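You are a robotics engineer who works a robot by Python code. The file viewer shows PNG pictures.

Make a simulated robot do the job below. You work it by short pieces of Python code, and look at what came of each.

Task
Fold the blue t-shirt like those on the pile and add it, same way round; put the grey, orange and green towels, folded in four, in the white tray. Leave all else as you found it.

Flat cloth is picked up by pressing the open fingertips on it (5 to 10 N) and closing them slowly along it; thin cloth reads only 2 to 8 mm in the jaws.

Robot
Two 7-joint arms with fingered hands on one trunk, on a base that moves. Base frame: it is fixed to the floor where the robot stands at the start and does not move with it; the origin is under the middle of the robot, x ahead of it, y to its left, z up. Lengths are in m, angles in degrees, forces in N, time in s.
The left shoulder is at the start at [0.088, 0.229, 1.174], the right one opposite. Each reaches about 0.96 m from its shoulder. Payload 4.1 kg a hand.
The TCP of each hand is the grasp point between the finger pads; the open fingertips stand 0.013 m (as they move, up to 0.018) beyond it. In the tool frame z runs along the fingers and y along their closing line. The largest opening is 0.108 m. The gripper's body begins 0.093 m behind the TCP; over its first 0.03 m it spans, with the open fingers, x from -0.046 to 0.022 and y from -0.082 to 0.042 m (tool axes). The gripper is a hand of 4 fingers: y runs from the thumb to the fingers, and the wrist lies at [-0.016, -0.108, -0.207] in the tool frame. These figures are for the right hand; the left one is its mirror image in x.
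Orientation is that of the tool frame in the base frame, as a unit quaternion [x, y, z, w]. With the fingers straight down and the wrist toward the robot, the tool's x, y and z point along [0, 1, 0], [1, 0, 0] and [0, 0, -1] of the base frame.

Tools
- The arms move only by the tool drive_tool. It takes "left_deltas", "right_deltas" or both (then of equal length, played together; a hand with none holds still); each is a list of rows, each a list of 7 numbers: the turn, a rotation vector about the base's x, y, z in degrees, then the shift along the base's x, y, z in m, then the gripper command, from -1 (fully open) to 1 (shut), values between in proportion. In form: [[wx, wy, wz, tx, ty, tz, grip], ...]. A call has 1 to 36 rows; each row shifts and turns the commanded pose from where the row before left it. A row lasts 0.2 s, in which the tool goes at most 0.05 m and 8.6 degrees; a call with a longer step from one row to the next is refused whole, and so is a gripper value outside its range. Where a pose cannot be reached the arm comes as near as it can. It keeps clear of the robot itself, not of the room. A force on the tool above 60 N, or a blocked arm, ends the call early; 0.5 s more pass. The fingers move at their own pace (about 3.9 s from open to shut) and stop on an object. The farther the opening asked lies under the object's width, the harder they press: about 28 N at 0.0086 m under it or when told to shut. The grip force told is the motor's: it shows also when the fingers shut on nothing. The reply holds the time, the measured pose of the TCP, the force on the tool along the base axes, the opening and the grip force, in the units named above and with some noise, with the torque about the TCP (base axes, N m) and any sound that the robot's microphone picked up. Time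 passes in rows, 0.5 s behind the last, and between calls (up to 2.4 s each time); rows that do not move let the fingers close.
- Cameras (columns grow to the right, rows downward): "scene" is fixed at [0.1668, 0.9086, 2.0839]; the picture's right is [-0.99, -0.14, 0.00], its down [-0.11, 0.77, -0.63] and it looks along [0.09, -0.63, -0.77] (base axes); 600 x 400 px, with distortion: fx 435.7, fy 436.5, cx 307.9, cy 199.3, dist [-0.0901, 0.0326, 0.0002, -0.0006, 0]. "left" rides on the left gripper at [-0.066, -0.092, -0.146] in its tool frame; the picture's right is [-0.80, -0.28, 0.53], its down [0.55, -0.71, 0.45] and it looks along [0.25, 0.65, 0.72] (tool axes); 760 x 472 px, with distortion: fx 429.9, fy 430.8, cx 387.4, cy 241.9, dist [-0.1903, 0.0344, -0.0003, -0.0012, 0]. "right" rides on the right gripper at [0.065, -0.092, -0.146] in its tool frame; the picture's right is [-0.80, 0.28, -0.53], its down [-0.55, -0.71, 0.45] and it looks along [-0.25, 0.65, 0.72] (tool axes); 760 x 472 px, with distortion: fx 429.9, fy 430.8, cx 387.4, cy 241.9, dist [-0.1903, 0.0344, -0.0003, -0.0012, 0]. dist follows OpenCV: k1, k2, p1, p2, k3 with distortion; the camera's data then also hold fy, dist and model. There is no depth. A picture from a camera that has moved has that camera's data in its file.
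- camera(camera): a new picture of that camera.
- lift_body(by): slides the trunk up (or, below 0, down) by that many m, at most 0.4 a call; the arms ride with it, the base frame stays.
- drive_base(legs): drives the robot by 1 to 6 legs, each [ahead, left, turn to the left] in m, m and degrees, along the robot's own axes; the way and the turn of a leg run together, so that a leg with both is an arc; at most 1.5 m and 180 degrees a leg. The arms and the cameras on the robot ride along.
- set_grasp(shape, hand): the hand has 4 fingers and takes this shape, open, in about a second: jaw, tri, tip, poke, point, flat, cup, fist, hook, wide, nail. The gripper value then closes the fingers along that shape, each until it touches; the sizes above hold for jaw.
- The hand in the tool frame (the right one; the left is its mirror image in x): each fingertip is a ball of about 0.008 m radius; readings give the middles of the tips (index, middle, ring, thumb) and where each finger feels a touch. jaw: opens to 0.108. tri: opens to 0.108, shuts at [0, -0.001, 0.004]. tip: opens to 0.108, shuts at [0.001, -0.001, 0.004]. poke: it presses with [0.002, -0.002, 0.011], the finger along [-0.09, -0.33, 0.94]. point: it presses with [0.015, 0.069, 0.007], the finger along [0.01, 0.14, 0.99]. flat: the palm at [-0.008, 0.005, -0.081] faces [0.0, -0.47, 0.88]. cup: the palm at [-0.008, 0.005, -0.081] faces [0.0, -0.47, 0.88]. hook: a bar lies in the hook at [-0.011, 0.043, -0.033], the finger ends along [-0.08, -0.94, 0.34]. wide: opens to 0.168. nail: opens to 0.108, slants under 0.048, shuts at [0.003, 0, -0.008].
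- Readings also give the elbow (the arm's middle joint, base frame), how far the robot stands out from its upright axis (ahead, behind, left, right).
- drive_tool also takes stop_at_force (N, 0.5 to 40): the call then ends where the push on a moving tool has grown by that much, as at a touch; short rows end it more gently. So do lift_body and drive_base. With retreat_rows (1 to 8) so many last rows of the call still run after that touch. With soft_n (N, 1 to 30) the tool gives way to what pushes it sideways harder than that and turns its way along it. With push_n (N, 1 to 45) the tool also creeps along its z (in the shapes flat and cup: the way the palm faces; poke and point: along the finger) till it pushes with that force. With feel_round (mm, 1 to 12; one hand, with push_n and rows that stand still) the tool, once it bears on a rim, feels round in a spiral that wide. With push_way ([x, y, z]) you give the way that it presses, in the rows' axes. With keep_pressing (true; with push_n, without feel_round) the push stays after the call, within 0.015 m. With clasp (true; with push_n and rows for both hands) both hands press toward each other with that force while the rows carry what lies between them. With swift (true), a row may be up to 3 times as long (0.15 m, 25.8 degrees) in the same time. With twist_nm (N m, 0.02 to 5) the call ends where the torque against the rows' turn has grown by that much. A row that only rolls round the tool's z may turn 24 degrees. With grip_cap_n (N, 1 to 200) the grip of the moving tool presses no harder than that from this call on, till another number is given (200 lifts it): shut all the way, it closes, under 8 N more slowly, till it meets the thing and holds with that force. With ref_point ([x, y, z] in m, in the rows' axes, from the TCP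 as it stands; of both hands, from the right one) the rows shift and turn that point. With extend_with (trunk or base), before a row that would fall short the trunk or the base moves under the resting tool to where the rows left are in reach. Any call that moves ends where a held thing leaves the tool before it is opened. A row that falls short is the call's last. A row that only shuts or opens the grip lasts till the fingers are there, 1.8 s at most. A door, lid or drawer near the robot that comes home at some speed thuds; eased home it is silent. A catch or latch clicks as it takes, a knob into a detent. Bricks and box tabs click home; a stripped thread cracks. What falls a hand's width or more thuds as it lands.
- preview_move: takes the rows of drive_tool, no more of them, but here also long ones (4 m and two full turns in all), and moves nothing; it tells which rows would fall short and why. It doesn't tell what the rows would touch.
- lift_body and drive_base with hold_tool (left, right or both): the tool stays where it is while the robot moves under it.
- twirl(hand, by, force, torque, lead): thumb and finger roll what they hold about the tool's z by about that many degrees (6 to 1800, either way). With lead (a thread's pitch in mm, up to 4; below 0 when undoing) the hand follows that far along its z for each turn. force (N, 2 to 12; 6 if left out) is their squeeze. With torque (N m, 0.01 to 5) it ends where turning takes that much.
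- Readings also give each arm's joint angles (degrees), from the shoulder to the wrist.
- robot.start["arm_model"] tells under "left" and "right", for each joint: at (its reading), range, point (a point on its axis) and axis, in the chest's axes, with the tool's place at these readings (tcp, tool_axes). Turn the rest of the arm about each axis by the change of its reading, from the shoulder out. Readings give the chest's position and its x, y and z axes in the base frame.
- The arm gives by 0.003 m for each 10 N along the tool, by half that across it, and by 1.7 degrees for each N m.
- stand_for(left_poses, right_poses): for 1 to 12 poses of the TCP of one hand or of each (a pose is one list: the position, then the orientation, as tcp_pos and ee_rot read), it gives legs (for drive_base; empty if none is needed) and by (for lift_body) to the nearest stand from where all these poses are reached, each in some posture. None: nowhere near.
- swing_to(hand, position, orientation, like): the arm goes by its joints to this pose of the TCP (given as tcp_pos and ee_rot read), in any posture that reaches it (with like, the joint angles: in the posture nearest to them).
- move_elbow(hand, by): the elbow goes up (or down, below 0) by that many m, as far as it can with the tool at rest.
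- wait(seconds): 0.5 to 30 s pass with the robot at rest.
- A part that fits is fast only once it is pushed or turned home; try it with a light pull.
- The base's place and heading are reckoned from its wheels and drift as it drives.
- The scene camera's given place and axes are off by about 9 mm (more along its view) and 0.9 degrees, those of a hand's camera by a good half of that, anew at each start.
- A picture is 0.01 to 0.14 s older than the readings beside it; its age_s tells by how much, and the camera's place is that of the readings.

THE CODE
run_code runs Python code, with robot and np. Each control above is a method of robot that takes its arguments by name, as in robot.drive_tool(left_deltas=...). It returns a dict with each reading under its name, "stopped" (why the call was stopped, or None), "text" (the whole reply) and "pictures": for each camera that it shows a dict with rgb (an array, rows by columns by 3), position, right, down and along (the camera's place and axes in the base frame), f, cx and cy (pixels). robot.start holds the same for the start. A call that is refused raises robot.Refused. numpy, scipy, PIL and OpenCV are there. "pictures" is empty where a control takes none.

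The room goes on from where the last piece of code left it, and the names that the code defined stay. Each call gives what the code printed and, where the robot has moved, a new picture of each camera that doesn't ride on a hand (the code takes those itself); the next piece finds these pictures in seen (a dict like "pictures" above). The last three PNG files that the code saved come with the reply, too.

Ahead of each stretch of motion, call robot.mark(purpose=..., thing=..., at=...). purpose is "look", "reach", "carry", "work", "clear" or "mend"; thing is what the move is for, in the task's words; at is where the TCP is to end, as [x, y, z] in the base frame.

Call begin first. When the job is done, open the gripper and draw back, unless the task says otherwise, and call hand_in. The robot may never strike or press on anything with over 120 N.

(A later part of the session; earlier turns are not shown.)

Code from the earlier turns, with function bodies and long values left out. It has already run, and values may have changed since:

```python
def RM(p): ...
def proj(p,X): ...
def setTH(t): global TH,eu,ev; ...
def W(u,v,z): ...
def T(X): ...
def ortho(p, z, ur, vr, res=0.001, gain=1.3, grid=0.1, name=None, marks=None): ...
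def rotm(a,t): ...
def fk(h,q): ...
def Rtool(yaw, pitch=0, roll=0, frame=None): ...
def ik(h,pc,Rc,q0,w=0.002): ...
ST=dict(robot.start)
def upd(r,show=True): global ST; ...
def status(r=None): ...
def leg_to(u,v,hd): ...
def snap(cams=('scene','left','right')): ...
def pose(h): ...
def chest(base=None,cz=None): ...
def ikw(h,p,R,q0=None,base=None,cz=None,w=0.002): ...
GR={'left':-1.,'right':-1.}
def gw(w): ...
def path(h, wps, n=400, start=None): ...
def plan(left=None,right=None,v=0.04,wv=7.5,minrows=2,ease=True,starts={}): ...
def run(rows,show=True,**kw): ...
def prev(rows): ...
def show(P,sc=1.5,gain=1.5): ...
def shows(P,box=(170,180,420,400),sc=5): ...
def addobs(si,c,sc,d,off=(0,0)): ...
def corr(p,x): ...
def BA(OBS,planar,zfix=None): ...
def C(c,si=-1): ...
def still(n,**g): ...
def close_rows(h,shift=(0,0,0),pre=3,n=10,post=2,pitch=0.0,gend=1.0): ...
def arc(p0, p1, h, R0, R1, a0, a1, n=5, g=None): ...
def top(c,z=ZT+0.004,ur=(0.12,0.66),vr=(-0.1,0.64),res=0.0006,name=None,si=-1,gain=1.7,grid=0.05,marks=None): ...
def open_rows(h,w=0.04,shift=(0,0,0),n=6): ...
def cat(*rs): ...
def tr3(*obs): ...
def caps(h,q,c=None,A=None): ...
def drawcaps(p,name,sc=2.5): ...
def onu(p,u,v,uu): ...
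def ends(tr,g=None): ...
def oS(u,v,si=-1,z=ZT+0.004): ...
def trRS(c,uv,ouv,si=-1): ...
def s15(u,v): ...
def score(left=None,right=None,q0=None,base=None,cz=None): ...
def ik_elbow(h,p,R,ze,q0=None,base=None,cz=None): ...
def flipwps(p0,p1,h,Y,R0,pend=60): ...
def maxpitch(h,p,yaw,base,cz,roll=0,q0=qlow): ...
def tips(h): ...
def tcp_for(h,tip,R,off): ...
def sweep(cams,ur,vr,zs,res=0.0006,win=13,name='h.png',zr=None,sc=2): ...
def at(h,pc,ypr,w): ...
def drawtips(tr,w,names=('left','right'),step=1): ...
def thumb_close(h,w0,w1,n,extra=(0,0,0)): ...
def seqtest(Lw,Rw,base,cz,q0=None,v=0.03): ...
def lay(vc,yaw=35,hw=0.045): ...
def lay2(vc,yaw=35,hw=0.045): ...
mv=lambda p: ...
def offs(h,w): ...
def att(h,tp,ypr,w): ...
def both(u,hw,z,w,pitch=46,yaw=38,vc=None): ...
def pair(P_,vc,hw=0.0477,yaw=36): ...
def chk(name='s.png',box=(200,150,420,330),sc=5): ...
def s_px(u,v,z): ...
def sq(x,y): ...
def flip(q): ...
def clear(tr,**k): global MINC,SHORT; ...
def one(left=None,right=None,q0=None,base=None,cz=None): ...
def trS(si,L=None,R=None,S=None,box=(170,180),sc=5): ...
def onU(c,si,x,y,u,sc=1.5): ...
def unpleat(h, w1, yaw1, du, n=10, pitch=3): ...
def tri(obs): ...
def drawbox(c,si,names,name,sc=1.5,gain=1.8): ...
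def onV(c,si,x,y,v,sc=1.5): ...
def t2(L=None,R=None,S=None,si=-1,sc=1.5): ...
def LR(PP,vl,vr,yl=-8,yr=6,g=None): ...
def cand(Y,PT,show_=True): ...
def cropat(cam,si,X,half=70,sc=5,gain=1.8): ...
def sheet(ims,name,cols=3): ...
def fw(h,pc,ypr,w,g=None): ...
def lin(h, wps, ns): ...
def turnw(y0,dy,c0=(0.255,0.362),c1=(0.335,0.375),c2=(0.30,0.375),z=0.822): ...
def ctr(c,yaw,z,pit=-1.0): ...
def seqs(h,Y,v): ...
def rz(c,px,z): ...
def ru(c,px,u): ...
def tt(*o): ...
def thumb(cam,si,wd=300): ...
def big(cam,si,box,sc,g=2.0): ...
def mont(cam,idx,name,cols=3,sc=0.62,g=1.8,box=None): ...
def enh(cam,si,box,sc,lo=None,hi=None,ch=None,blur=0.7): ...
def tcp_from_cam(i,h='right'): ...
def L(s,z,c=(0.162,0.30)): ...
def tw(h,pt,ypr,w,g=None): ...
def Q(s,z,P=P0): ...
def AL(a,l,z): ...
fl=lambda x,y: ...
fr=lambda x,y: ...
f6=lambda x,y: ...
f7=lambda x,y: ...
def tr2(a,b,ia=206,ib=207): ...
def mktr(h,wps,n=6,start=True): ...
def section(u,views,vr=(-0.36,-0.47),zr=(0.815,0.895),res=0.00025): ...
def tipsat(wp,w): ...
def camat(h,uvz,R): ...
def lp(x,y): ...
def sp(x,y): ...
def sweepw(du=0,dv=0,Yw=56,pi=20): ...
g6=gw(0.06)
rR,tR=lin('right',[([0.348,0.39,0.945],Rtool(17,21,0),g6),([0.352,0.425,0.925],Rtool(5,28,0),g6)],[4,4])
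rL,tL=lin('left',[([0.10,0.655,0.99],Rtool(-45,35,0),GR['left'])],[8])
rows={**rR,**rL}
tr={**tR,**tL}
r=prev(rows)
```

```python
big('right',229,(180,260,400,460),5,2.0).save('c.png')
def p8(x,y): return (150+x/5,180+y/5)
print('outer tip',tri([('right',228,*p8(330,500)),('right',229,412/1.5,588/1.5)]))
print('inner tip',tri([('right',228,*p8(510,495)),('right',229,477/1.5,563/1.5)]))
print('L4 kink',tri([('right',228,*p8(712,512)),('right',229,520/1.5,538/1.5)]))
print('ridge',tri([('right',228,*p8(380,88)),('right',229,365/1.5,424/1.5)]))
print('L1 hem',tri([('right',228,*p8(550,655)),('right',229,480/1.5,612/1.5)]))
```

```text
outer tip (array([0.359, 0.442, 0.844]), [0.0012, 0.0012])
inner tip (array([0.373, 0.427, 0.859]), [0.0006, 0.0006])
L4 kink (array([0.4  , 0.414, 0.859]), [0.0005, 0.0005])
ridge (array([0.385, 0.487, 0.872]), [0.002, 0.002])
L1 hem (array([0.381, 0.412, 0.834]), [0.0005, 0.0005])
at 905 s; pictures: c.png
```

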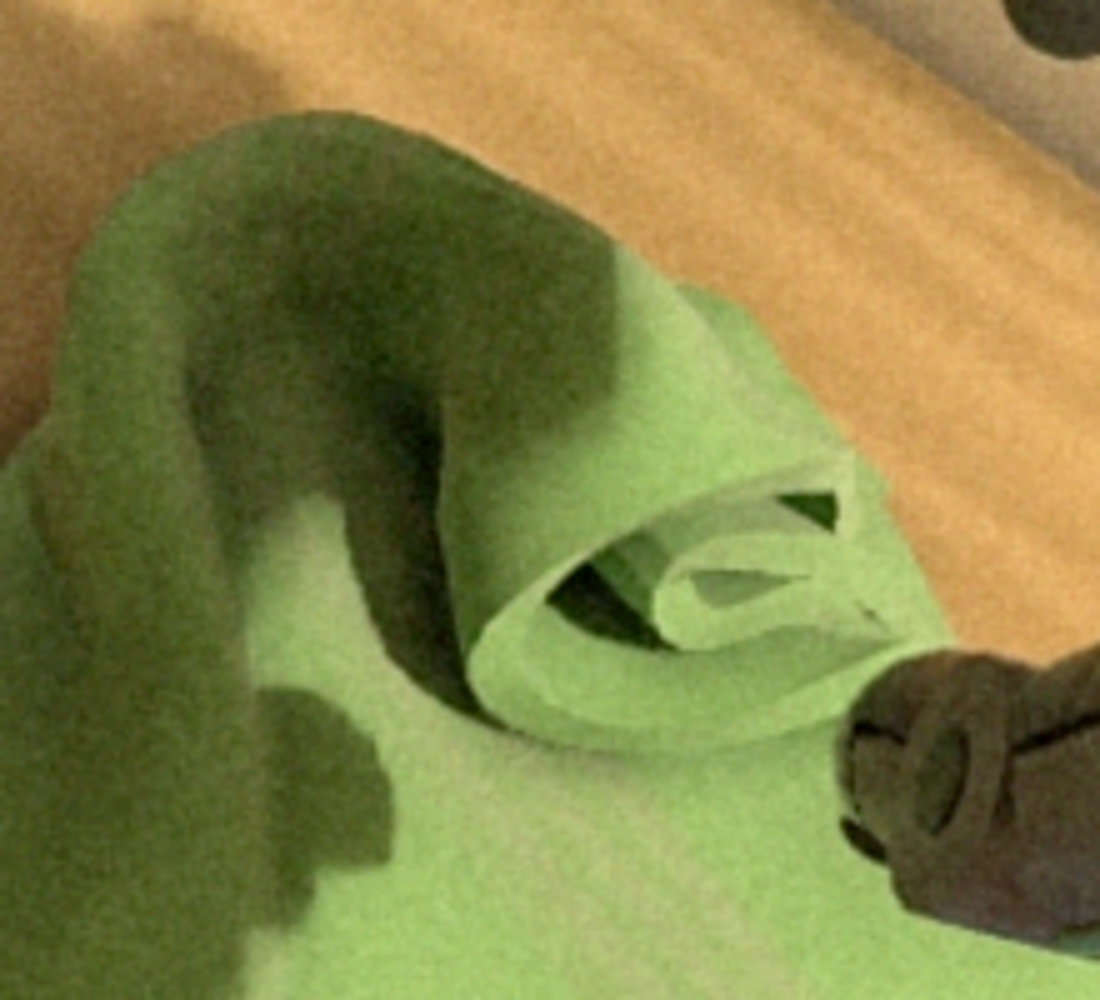

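```python
FC=np.array([0.398,0.447]);Yf=5
wps=[fw('right',[FC[0]-0.003,FC[1],0.895],(Yf,27,0),0.054),fw('right',[FC[0],FC[1],0.874],(Yf,27,0),0.054),
     fw('right',[FC[0],FC[1],0.872],(Yf,37,0),0.032),fw('right',[FC[0],FC[1],0.870],(Yf,41,0),0.018),fw('right',[FC[0],FC[1],0.870],(Yf,41,0),0.010,1.0)]
wps.append(wps[-1])
for wp,w in zip(wps,(0.054,0.054,0.032,0.018,0.01)): print(tipsat(wp,w))
rows,tr=lin('right',wps,[3,3,5,3,2,3])
clear(tr); r=prev(rows)
if MINC>0.01 and 'every row' in r['text']:
    robot.mark(purpose='mend',thing='green towel',at=list(W(*wps[-1][0])))
    run(rows,grip_cap_n=12); print(tips('right'))
    P=snap(); big('right',-1,(150,180,600,472),2.8,2.2).save('a.png'); big('left',-1,(360,170,600,360),4.5,2.2).save('b.png')
```

```text
[array([0.3942, 0.4563, 0.895 ]), array([0.3963, 0.4374, 0.8952]), array([0.3329, 0.4389, 0.8648])]
[array([0.3972, 0.4563, 0.874 ]), array([0.3993, 0.4374, 0.8742]), array([0.3359, 0.4389, 0.8438])]
[array([0.3973, 0.4563, 0.8721]), array([0.3992, 0.4374, 0.8723]), array([0.3592, 0.4426, 0.8442])]
[array([0.3974, 0.4563, 0.8702]), array([0.3992, 0.4374, 0.8703]), array([0.3715, 0.4447, 0.8485])]
[array([0.3975, 0.4563, 0.8703]), array([0.3992, 0.4374, 0.8703]), array([0.3774, 0.4458, 0.8536])]
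n 20 short {} {} {'right': array([ 102.,    8., -120.,   76., -159.,   66.,  -47.])}
19 rows; every row is in reach
right fingertips at the last pose, as now bent (base frame): [[0.258, 0.563, 0.887], [0.266, 0.545, 0.888], [0.271, 0.528, 0.89], [0.21, 0.529, 0.84]]
t=910.3 stopped=None
 L uvz=[0.1006 0.6556 0.9898] w=0.0803 gf=0.1 F=[-1.9 -0.7 -2.7] q=[  42  110  -56  129 -155  -11 -112] elb=[-0.28  0.96  1.28]
 R uvz=[0.3866 0.4469 0.8656] w=0.0077 gf=12.2 F=[ 0.9  0.8 -0.5] q=[ 102    9 -120   77 -160   67  -47] elb=[0.08 0.22 1.22]
 base uv=[-0.381  0.356] hd=17.8 chest z=1.155
[array([0.3953, 0.4572, 0.8698]), array([0.3995, 0.4384, 0.8694]), array([0.3937, 0.4189, 0.8699]), array([0.3822, 0.4476, 0.8595])]
snap 230
at 910 s; pictures: scene, a.png, b.png
```

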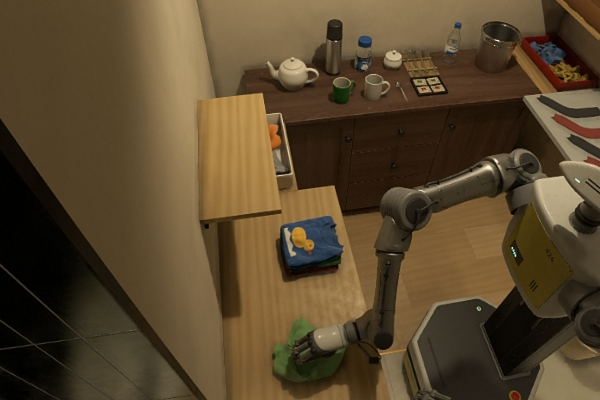

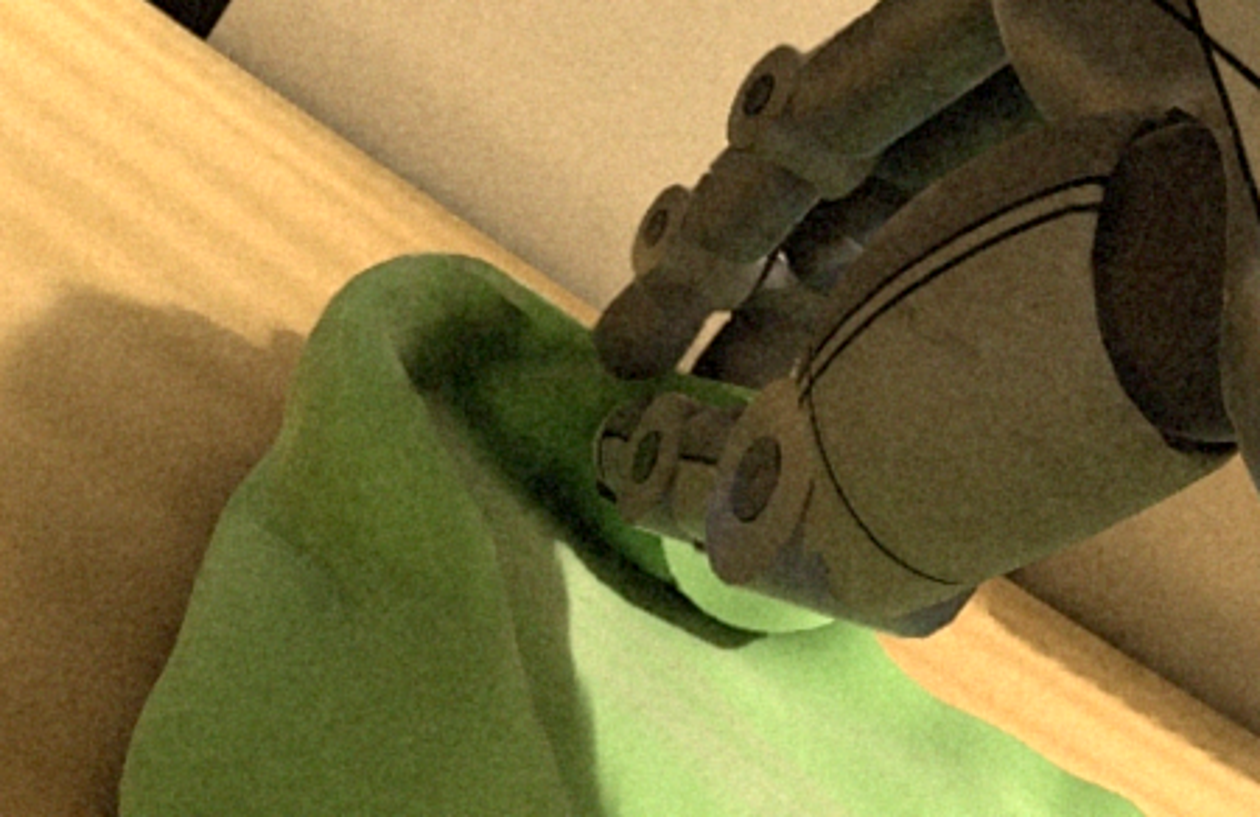

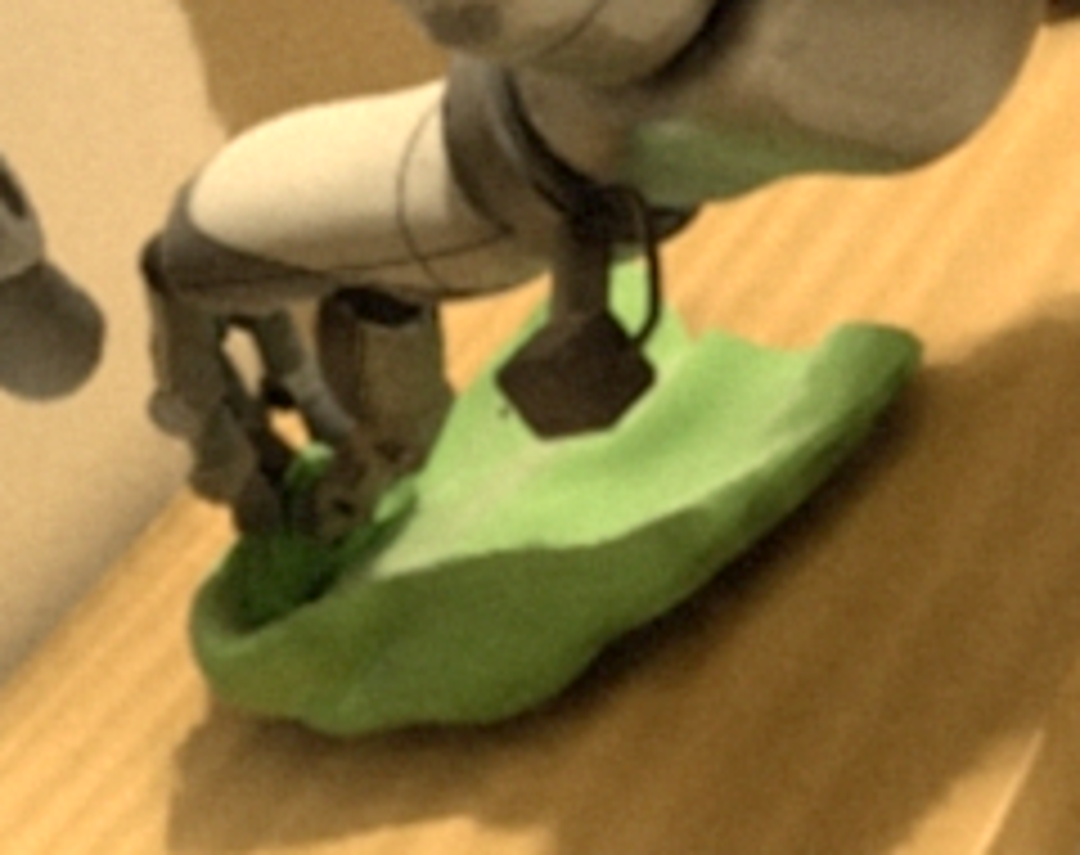

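```python
wps=[([0.42,0.445,0.885],Rtool(5,33,0),1.0),([0.465,0.44,0.868],Rtool(3,22,0),1.0),([0.50,0.44,0.842],Rtool(2,14,0),1.0)]
rows,tr=lin('right',wps,[3,3,4])
clear(tr); r=prev(rows)
if MINC>0.01 and 'every row' in r['text']:
    robot.mark(purpose='mend',thing='green towel',at=list(W(*wps[-1][0])))
    run(rows); print(tips('right'))
    P=snap(); big('right',-1,(150,180,600,472),2.8,2.2).save('a.png'); big('left',-1,(340,170,600,360),4.5,2.2).save('b.png'); shows(P,(220,280,400,400),6)
```

```text
n 11 short {} {} {'right': array([  83.,   -3.,  -32.,    7., -163.,   36., -144.])}
10 rows; every row is in reach
right fingertips at the last pose, as now bent (base frame): [[0.35, 0.582, 0.841], [0.359, 0.565, 0.84], [0.359, 0.546, 0.844], [0.336, 0.569, 0.838]]
t=912.9 stopped=None
 L uvz=[0.1002 0.6555 0.9904] w=0.0803 gf=0.2 F=[-2.7  0.1 -2.9] q=[  42  110  -56  129 -156  -11 -111] elb=[-0.28  0.96  1.28]
 R uvz=[0.501  0.44   0.8433] w=0.0056 gf=12.1 F=[-0.7  3.4  4.4] q=[  86   -4  -74    2 -119   34 -144] elb=[0.06 0.27 1.11]
 base uv=[-0.381  0.356] hd=17.8 chest z=1.154
[array([0.5105, 0.4485, 0.8422]), array([0.5138, 0.4308, 0.8411]), array([0.5069, 0.412 , 0.844 ]), array([0.4962, 0.4417, 0.8399])]
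snap 231
at 913 s; pictures: scene, a.png, b.png, s.png
```

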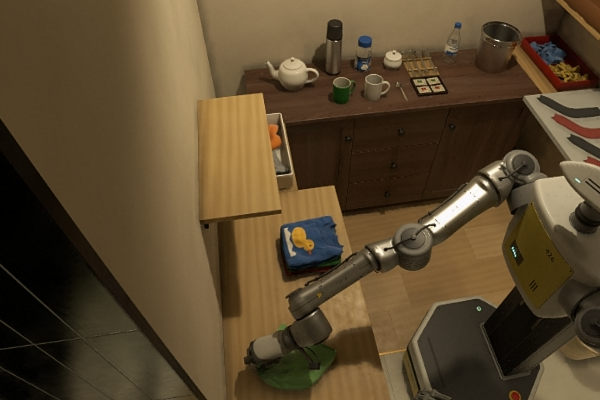

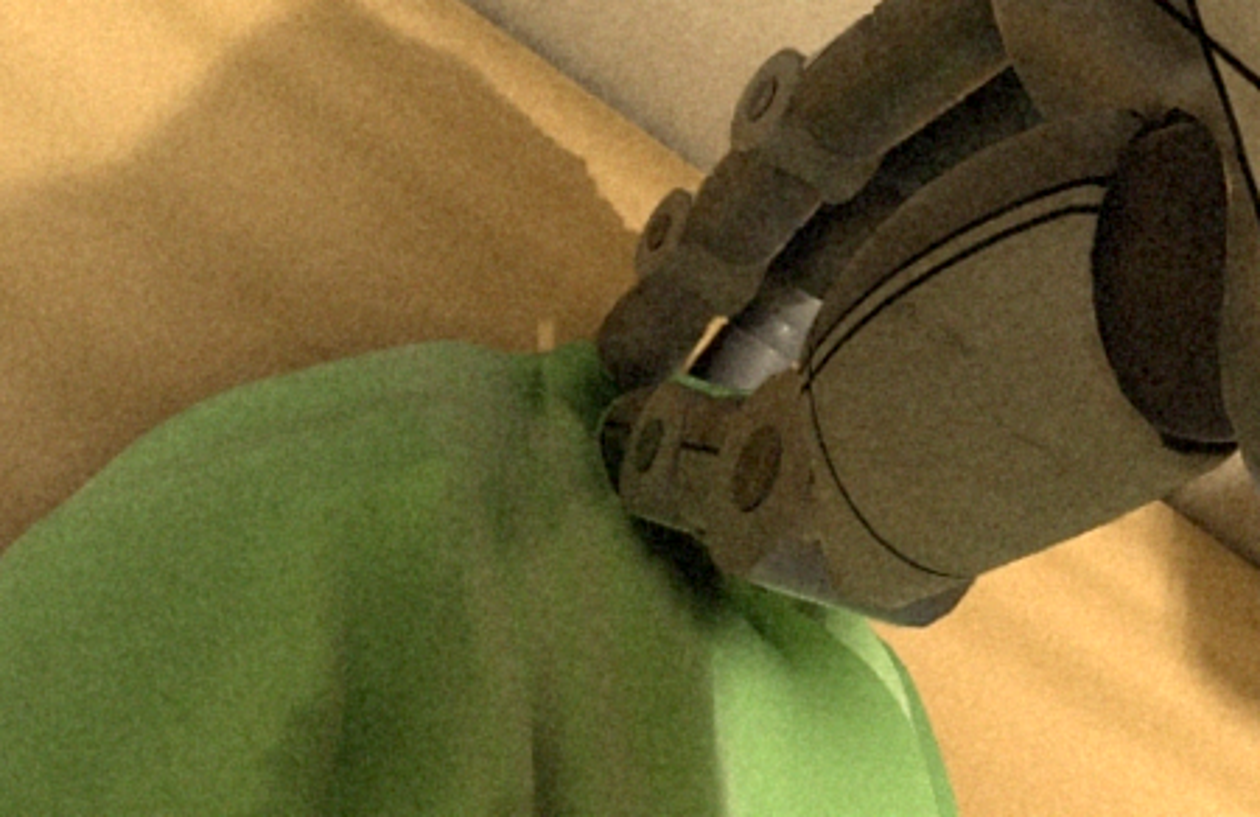

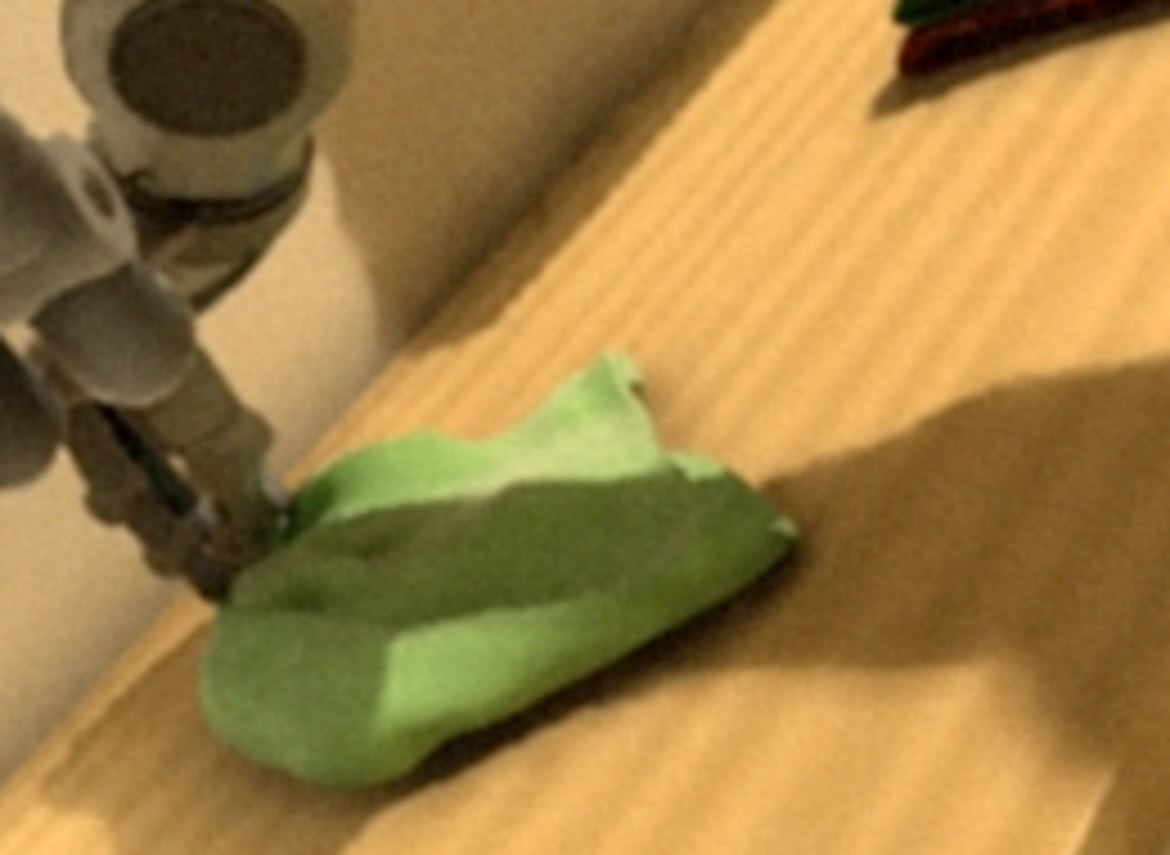

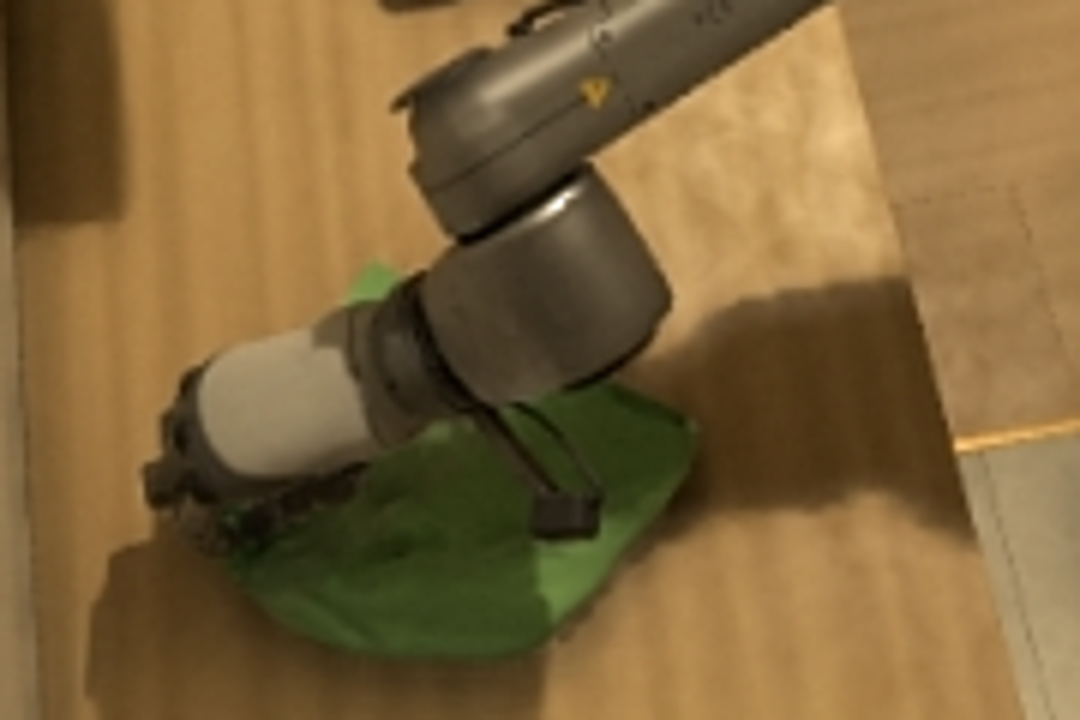

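```python
g=gw(0.03)
wps=[([0.501,0.44,0.848],Rtool(2,14,0),g),([0.499,0.44,0.852],Rtool(2,15,0),g),([0.49,0.435,0.89],Rtool(2,17,0),g),([0.43,0.38,0.945],Rtool(6,12,0),gw(0.05)),([0.37,0.33,0.965],Rtool(10,6,0),gw(0.05))]
rows,tr=lin('right',wps,[3,2,3,4,4])
clear(tr); r=prev(rows)
if MINC>0.01 and 'every row' in r['text']:
    robot.mark(purpose='clear',thing='green towel',at=list(W(*wps[-1][0])))
    run(rows)
    P=snap(); show(P); shows(P,(220,280,400,400),6)
```

```text
n 17 short {} {('right', 'wall'): ((0.059), 'fing', 3)} {'right': array([  67.,   29.,  -38.,   80., -142.,   80., -143.])}
16 rows; every row is in reach
right fingertips at the last pose, as now bent (base frame): [[0.256, 0.437, 0.961], [0.267, 0.422, 0.96], [0.269, 0.403, 0.964], [0.246, 0.425, 0.961]]
t=916.7 stopped=None
 L uvz=[0.1007 0.6554 0.9901] w=0.0803 gf=0.0 F=[-2.9  0.4 -3.3] q=[  42  110  -56  129 -155  -12 -113] elb=[-0.28  0.96  1.28]
 R uvz=[0.3669 0.3284 0.9635] w=0.0491 gf=0.1 F=[2.1 1.9 0. ] q=[  93   41  -85   79 -116   55 -120] elb=[0.07 0.01 1.24]
 base uv=[-0.381  0.356] hd=17.8 chest z=1.156
snap 232
at 917 s; pictures: scene, l.png, r.png, s.png
```

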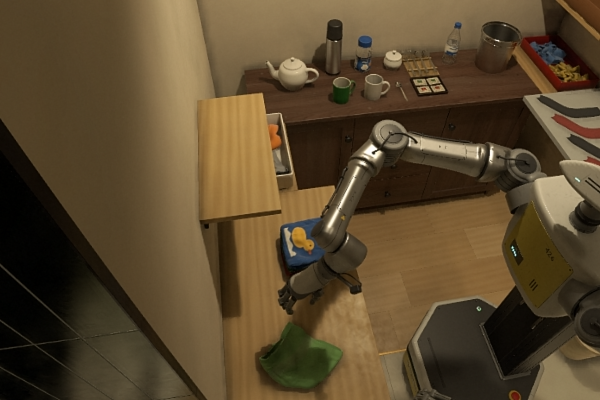

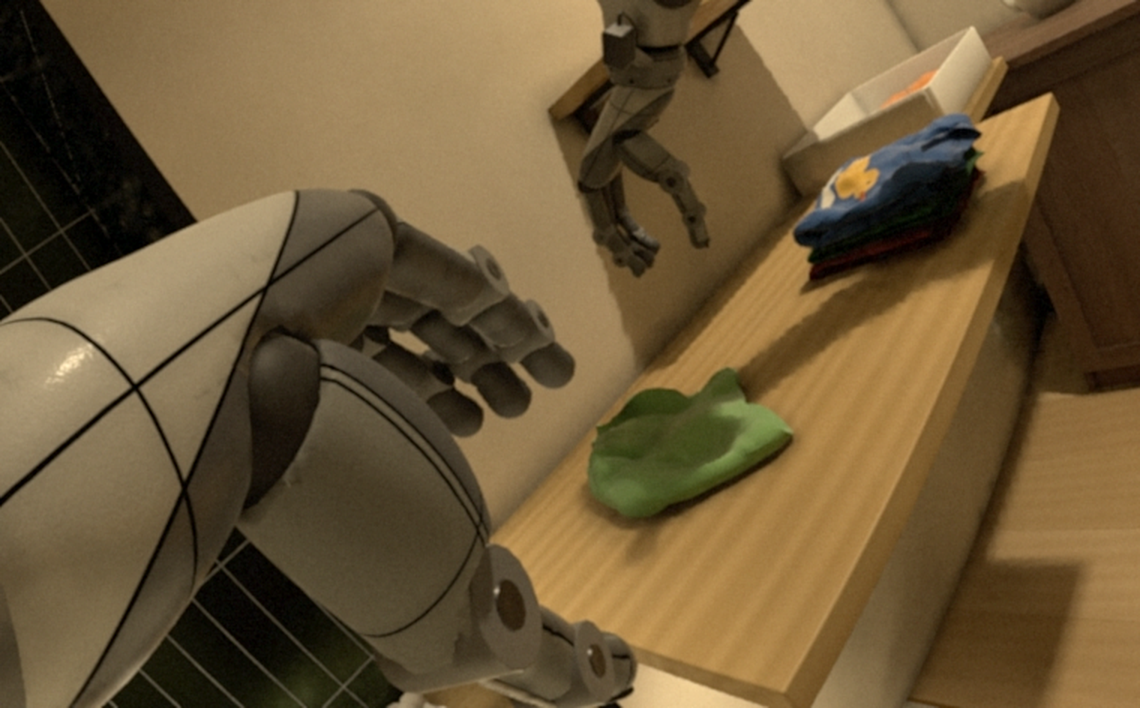

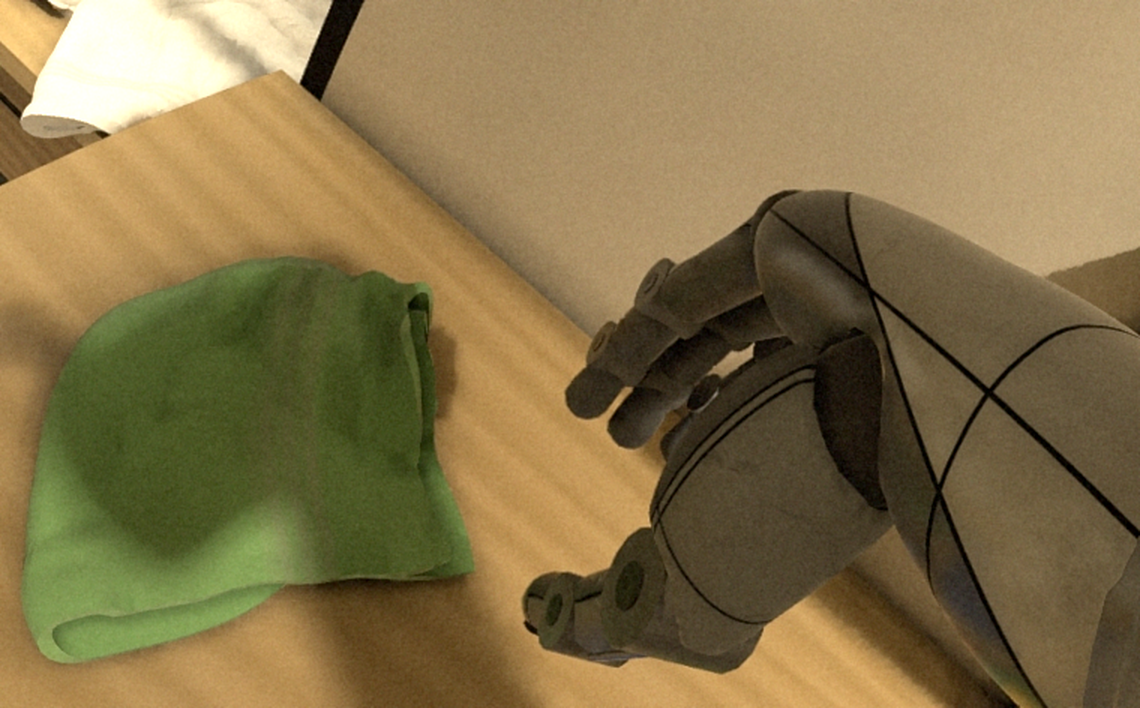

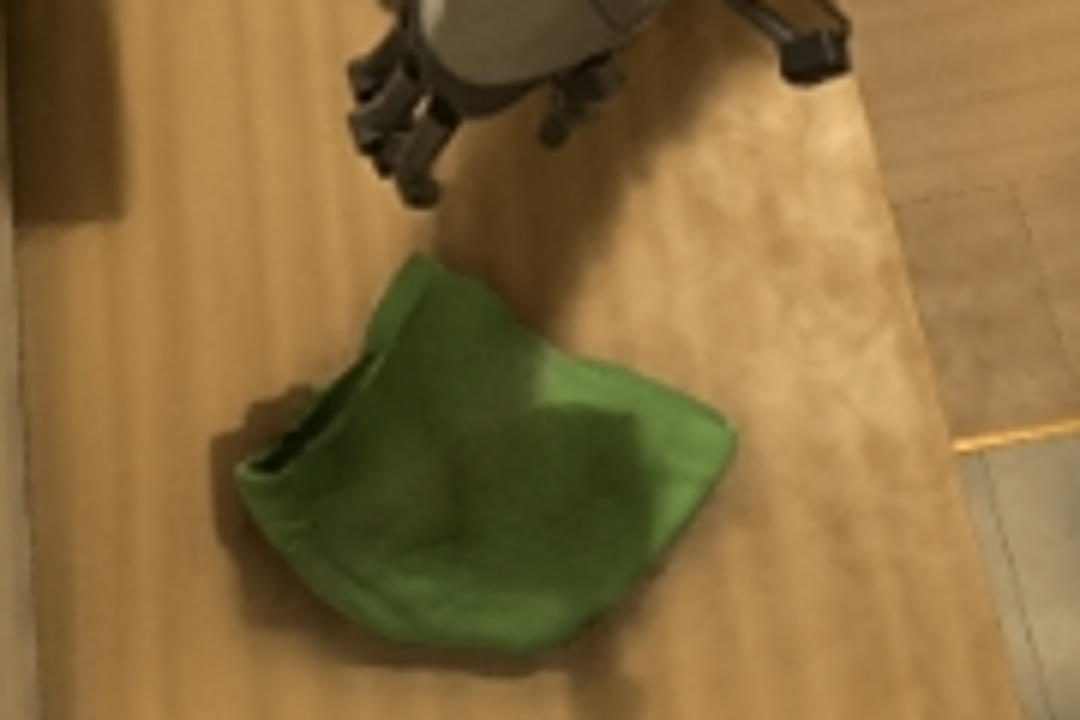

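```python
top('right',z=0.828,ur=(0.21,0.57),vr=(0.22,0.58),res=0.0004,name='a.png',si=232,gain=2.0)
top('scene',z=0.828,ur=(0.21,0.57),vr=(0.22,0.58),res=0.0004,name='b.png',si=232,gain=2.0)
big('right',232,(0,150,340,460),3.4,2.4).save('c.png')
```

```text
at 917 s; pictures: a.png, b.png, c.png
```

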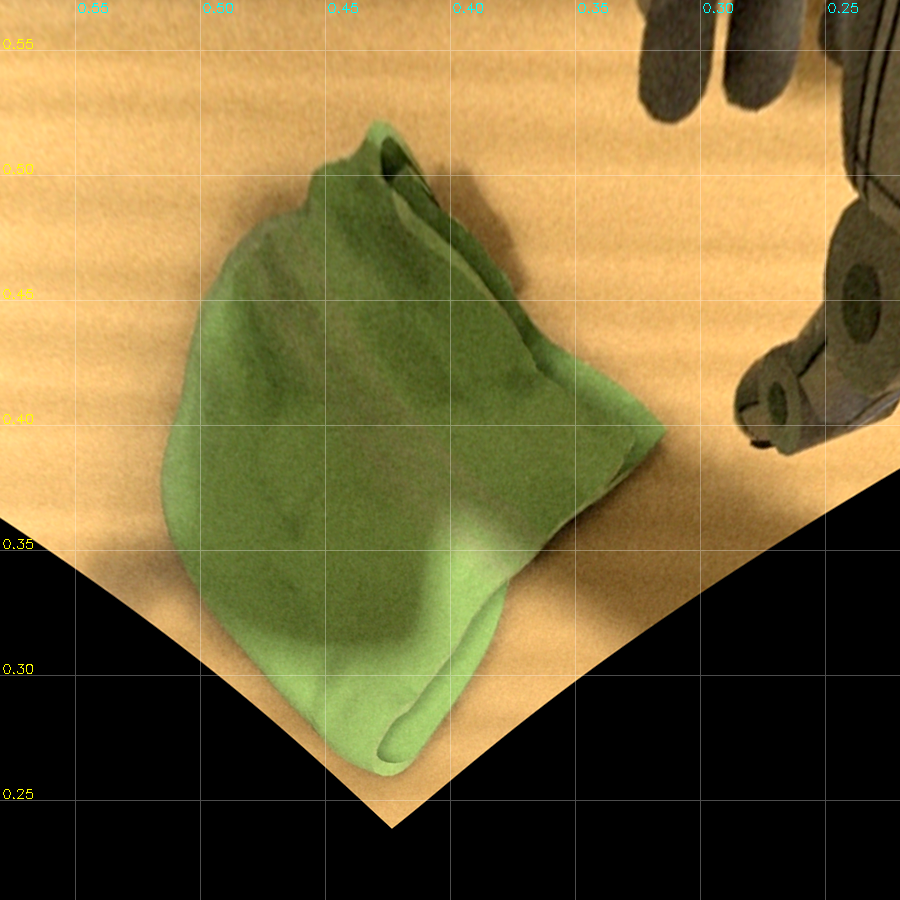

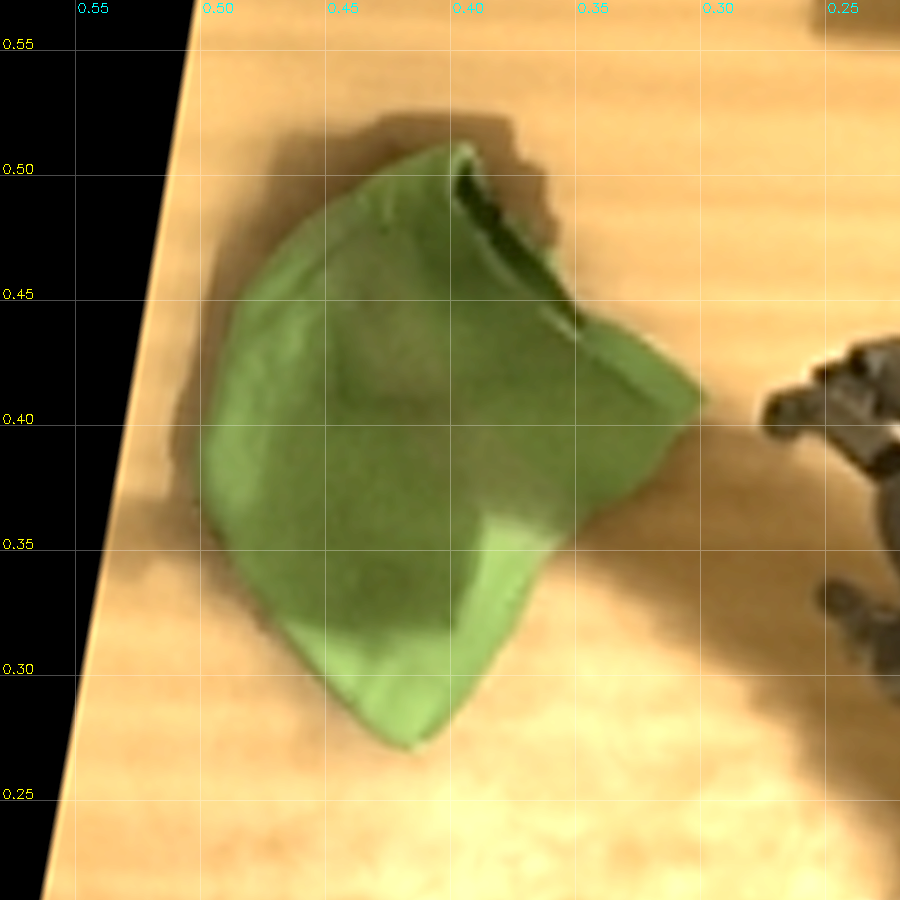

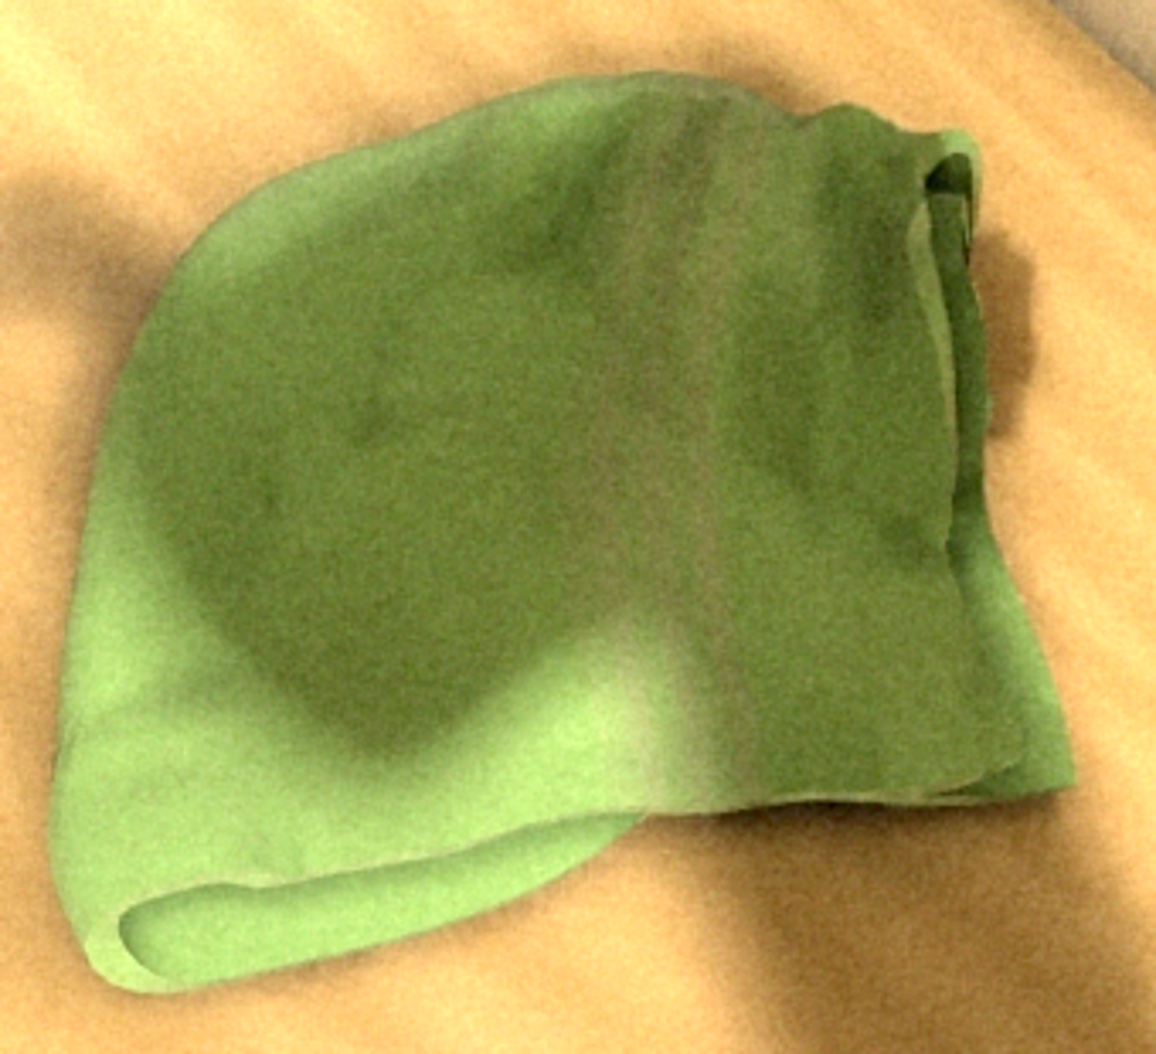

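```python
def lsweep(v0=-0.318,yaw=-8,dz=0.025):
    return [((0.22,v0,1.07),(yaw,18,0)),((0.24,v0,1.05),(yaw,18,0)),((0.262,v0,1.0),(yaw,14,0)),((0.33,v0,0.968),(yaw,14,0)),((0.40,v0,0.945),(yaw,18,0)),((0.46,v0,0.895+dz),(yaw,23,0)),((0.50,v0,0.868+dz),(yaw,24,0)),((0.52,v0,0.852+dz),(yaw,24,0))]
for base in [(-0.304,-0.046),(-0.30,-0.10),(-0.28,-0.14)]:
  for yaw in (-5,-15):
    t={'left':mktr('left',lsweep(yaw=yaw),n=4,start=False)}
    print(base,yaw,end=' ');clear(t,base=(base[0],base[1],17.6))
print([l for l in robot.start['text'].split('\n') if 'stands out' in l or 'ahead' in l][:3])
```

```text
(-0.304, -0.046) -5 n 28 short {'left': ((0.08), (12.3), 27)} {('left', 'shelf'): ((0.056), 'wrist', 22), ('left', 'trayL'): ((0.022), 'fing', 27), ('right', 'shelf'): ((0.005), 'palm', 0), ('right', 'brk1'): ((0.021), 'palm', 27), 'arms': ((-0.082), 'fore', 'upper', 9)} {'left': array([  88.,  -22.,  -63.,   25., -163.,   33., -112.])}
(-0.304, -0.046) -15 n 28 short {'left': ((0.075), (9.6), 27)} {('left', 'shelf'): ((0.047), 'wrist', 21), ('left', 'trayL'): ((0.026), 'fing', 27), ('right', 'shelf'): ((0.005), 'palm', 0), ('right', 'brk1'): ((0.021), 'palm', 27), 'arms': ((-0.088), 'wrist', 'upper', 8)} {'left': array([  88.,  -22.,  -62.,   22., -157.,   25., -123.])}
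(-0.3, -0.1) -5 n 28 short {'left': ((0.05), (8.1), 27)} {('left', 'shelf'): ((0.04), 'wrist', 22), ('left', 'trayL'): ((0.03), 'fing', 27), ('right', 'shelf'): ((0.003), 'palm', 27), ('right', 'brk1'): ((0.012), 'palm', 27), ('right', 'brk1b'): ((0.059), 'fing', 0), 'arms': ((-0.096), 'wrist', 'upper', 3)} {'left': array([  88.,  -22.,  -59.,   21., -163.,   33., -117.])}
(-0.3, -0.1) -15 n 28 short {'left': ((0.044), (6.0), 27)} {('left', 'shelf'): ((0.027), 'wrist', 19), ('left', 'brk2'): ((0.056), 'wrist', 21), ('left', 'trayL'): ((0.037), 'fing', 27), ('right', 'shelf'): ((0.003), 'palm', 27), ('right', 'brk1'): ((0.012), 'palm', 27), ('right', 'brk1b'): ((0.059), 'fing', 0), 'arms': ((-0.07), 'wrist', 'upper', 2)} {'left': array([  87.,  -22.,  -53.,   18., -158.,   25., -133.])}
(-0.28, -0.14) -5 n 28 short {'left': ((0.019), (3.5), 27)} {('left', 'shelf'): ((0.019), 'wrist', 22), ('left', 'brk2'): ((0.044), 'wrist', 24), ('left', 'trayL'): ((0.044), 'fing', 27), ('left', 'trayB'): ((0.049), 'fing', 27), ('right', 'shelf'): ((-0.01), 'palm', 0), ('right', 'brk1'): ((0.011), 'palm', 0), ('right', 'brk1b'): ((0.04), 'fing', 27), 'arms': ((-0.06), 'wrist', 'upper', 7)} {'left': array([  88.,  -22.,  -57.,   20., -163.,   37., -120.])}
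(-0.28, -0.14) -15 n 28 short {'left': ((0.012), (1.9), 27)} {('left', 'shelf'): ((0.012), 'wrist', 22), ('left', 'wall'): ((0.054), 'fing', 27), ('left', 'brk2'): ((0.031), 'wrist', 23), ('left', 'trayL'): ((0.051), 'fing', 27), ('left', 'trayB'): ((0.043), 'fing', 27), ('right', 'shelf'): ((-0.01), 'palm', 0), ('right', 'brk1'): ((0.011), 'palm', 0), ('right', 'brk1b'): ((0.04), 'fing', 27), 'arms': ((-0.046), 'cam', 'upper', 0)} {'left': array([  86.,  -22.,  -47.,   16., -158.,   28., -140.])}
['stands out: [0.63, 0.29, 0.61, 0.49]']
at 917 s; pictures: none, as the robot has not moved
```

```python
qR=np.array(ST['right_joint angles']) if 'right_joint angles' in ST else None
print([k for k in ST.keys()])
for base in [(-0.381,0.356),(-0.33,0.42),(-0.33,0.48),(-0.33,0.54)]:
  for yaw in (-30,-40,-50):
    b0=(0.367+base[0]+0.381,0.328+base[1]-0.356,0.963)
    t={'right':mktr('right',[(b0,(10,6,0)),((0.31,0.48,0.90),(yaw,16,0)),((0.33,0.46,0.827),(yaw,14,0)),((0.34,0.45,0.835),(yaw,30,0)),((0.31,0.45,1.05),(yaw/2,20,0))],n=6,start=False)}
    print(base,yaw,end=' ');clear(t,base=(base[0],base[1],17.6))
```

```text
['stopped', 'text', 'clock', 'left_tcp_pos', 'left_ee_rot', 'left_wrist_force', 'left_moment', 'left_grip_width', 'left_gripper_force', 'left_shape', 'left_fingertips', 'left_joint angles', 'left_elbow', 'right_tcp_pos', 'right_ee_rot', 'right_wrist_force', 'right_moment', 'right_grip_width', 'right_gripper_force', 'right_shape', 'right_fingertips', 'right_joint angles', 'right_elbow', 'trunk travel left (down, up)', 'robot x, y, heading', 'stands out', 'chest position', 'chest axes', 'pictures', 'arm_model', "left joints allow a turn about the tool's z of", "right joints allow a turn about the tool's z of", 'left_mean force', 'right_mean force', 'stopped in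 row 8 (left hand)', 'stopped in row 5 (left hand)', 'stopped in row 6 (right hand)', 'stopped in row 4 (left hand)', 'right hand out of reach, approached as far as the arm can']
(-0.381, 0.356) -30 n 24 short {} {} {'right': array([ 103.,   44.,  -87.,   96., -127.,   96.,  -75.])}
(-0.381, 0.356) -40 n 24 short {} {} {'right': array([ 103.,   41.,  -88.,   93., -126.,   99.,  -73.])}
(-0.381, 0.356) -50 n 24 short {} {} {'right': array([ 104.,   39.,  -88.,   90., -124.,  103.,  -70.])}
(-0.33, 0.42) -30 n 24 short {} {} {'right': array([ 102.,   52.,  -86.,  113., -126.,  101.,  -69.])}
(-0.33, 0.42) -40 n 24 short {} {} {'right': array([ 103.,   50.,  -87.,  110., -124.,  104.,  -66.])}
(-0.33, 0.42) -50 n 24 short {} {} {'right': array([ 106.,   48.,  -90.,  107., -120.,  106.,  -62.])}
(-0.33, 0.48) -30 n 24 short {} {} {'right': array([ 101.,   62.,  -87.,  119., -127.,   99.,  -71.])}
(-0.33, 0.48) -40 n 24 short {} {} {'right': array([ 102.,   60.,  -88.,  117., -125.,  102.,  -67.])}
(-0.33, 0.48) -50 n 24 short {} {} {'right': array([ 105.,   57.,  -92.,  115., -122.,  104.,  -63.])}
(-0.33, 0.54) -30 n 24 short {} {} {'right': array([ 100.,   72.,  -88.,  125., -128.,   95.,  -74.])}
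(-0.33, 0.54) -40 n 24 short {} {} {'right': array([ 101.,   69.,  -89.,  123., -126.,   99.,  -70.])}
(-0.33, 0.54) -50 n 24 short {} {} {'right': array([ 104.,   67.,  -92.,  121., -124.,  101.,  -66.])}
at 917 s; pictures: none, as the robot has not moved
```

```python
for Yg in (-48,-42):
    d=np.array([np.cos(np.radians(Yg)),np.sin(np.radians(Yg))])
    E=np.array([0.318,0.472]); FC=E+0.045*d
    wps=[([0.335,0.41,0.935],Rtool(-18,12,0),gw(0.056)),fw('right',[FC[0],FC[1],0.885],(Yg,15,0),0.056),fw('right',[FC[0],FC[1],0.839],(Yg,14,0),0.056),
         fw('right',[FC[0],FC[1],0.838],(Yg,22,0),0.028),fw('right',[FC[0],FC[1],0.838],(Yg,28,0),0.012,1.0),([0.33,0.44,0.93],Rtool(Yg+10,22,0),1.0),([0.30,0.38,1.06],Rtool(-10,18,0),1.0)]
    rR,tR=lin('right',wps,[5,5,3,4,4,4,5])
    rL,tL=lin('left',[([0.03,0.73,1.02],Rtool(-45,30,0),GR['left'])]*2,[6,24])
    rows={**rR,**rL}; tr={**tR,**tL}
    clear(tr); r=prev(rows)
```

```text
n 31 short {} {} {'right': array([ 107.,   34.,  -86.,   92., -125.,   83.,  -85.]), 'left': array([  40.,  127.,  -61.,  128., -156.,  -29., -109.])}
30 rows; every row is in reach
left fingertips at the last pose, as now bent (base frame): [[-0.157, 0.677, 1.041], [-0.15, 0.693, 1.04], [-0.143, 0.71, 1.044], [-0.225, 0.727, 0.994]]
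right fingertips at the last pose, as now bent (base frame): [[0.202, 0.465, 1.064], [0.204, 0.448, 1.064], [0.206, 0.429, 1.069], [0.14, 0.446, 1.045]]
n 31 short {} {} {'right': array([ 107.,   34.,  -86.,   92., -125.,   82.,  -85.]), 'left': array([  40.,  127.,  -61.,  128., -156.,  -29., -109.])}
30 rows; every row is in reach
left fingertips at the last pose, as now bent (base frame): [[-0.157, 0.677, 1.041], [-0.15, 0.693, 1.04], [-0.143, 0.71, 1.044], [-0.225, 0.727, 0.994]]
right fingertips at the last pose, as now bent (base frame): [[0.202, 0.466, 1.064], [0.204, 0.449, 1.064], [0.206, 0.43, 1.069], [0.14, 0.446, 1.045]]
at 917 s; pictures: scene
```

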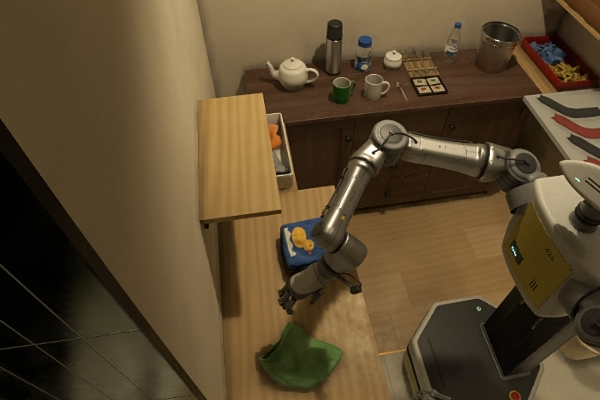

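```python
Yg=-48
d=np.array([np.cos(np.radians(Yg)),np.sin(np.radians(Yg))]); FC=E+0.045*d
wps=[([0.345,0.405,0.935],Rtool(-18,12,0),gw(0.056)),fw('right',[FC[0],FC[1],0.885],(Yg,15,0),0.056)]
rR,tR=lin('right',wps,[5,5])
rL,tL=lin('left',[([0.03,0.73,1.02],Rtool(-45,30,0),GR['left'])]*2,[7,3])
rows={**rR,**rL}; tr={**tR,**tL}
clear(tr); r=prev(rows)
if MINC>0.02 and 'every row' in r['text']:
    robot.mark(purpose='reach',thing='green towel',at=list(W(*wps[-1][0])))
    run(rows); print(tips('right'))
    P=snap(); show(P); big('left',-1,(360,120,640,330),4,2.2).save('b.png')
```

```text
n 11 short {} {} {'right': array([  94.,   -5.,  -87.,   37., -129.,   96.,  -71.]), 'left': array([  40.,  127.,  -61.,  128., -156.,  -29., -109.])}
10 rows; every row is in reach
left fingertips at the last pose, as now bent (base frame): [[-0.157, 0.677, 1.041], [-0.149, 0.693, 1.04], [-0.142, 0.71, 1.044], [-0.224, 0.727, 0.994]]
right fingertips at the last pose, as now bent (base frame): [[0.202, 0.532, 0.882], [0.192, 0.518, 0.882], [0.182, 0.502, 0.887], [0.14, 0.555, 0.867]]
t=919.1 stopped=None
 L uvz=[0.0299 0.7298 1.0198] w=0.0803 gf=0.1 F=[-2.1 -0.6 -3.1] q=[  30  129  -54  127 -148  -31 -117] elb=[-0.35  0.91  1.37]
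 R uvz=[0.3247 0.4655 0.8784] w=0.0547 gf=0.1 F=[ 0.5 -0.8 -0.3] q=[  95   -4  -88   38 -128   96  -70] elb=[0.05 0.29 1.16]
 base uv=[-0.381  0.356] hd=17.8 chest z=1.155
[array([0.3545, 0.4445, 0.8823]), array([0.342 , 0.4325, 0.8822]), array([0.327 , 0.4209, 0.8883]), array([0.3005, 0.4888, 0.8655])]
snap 233
at 919 s; pictures: scene, l.png, r.png, b.png
```

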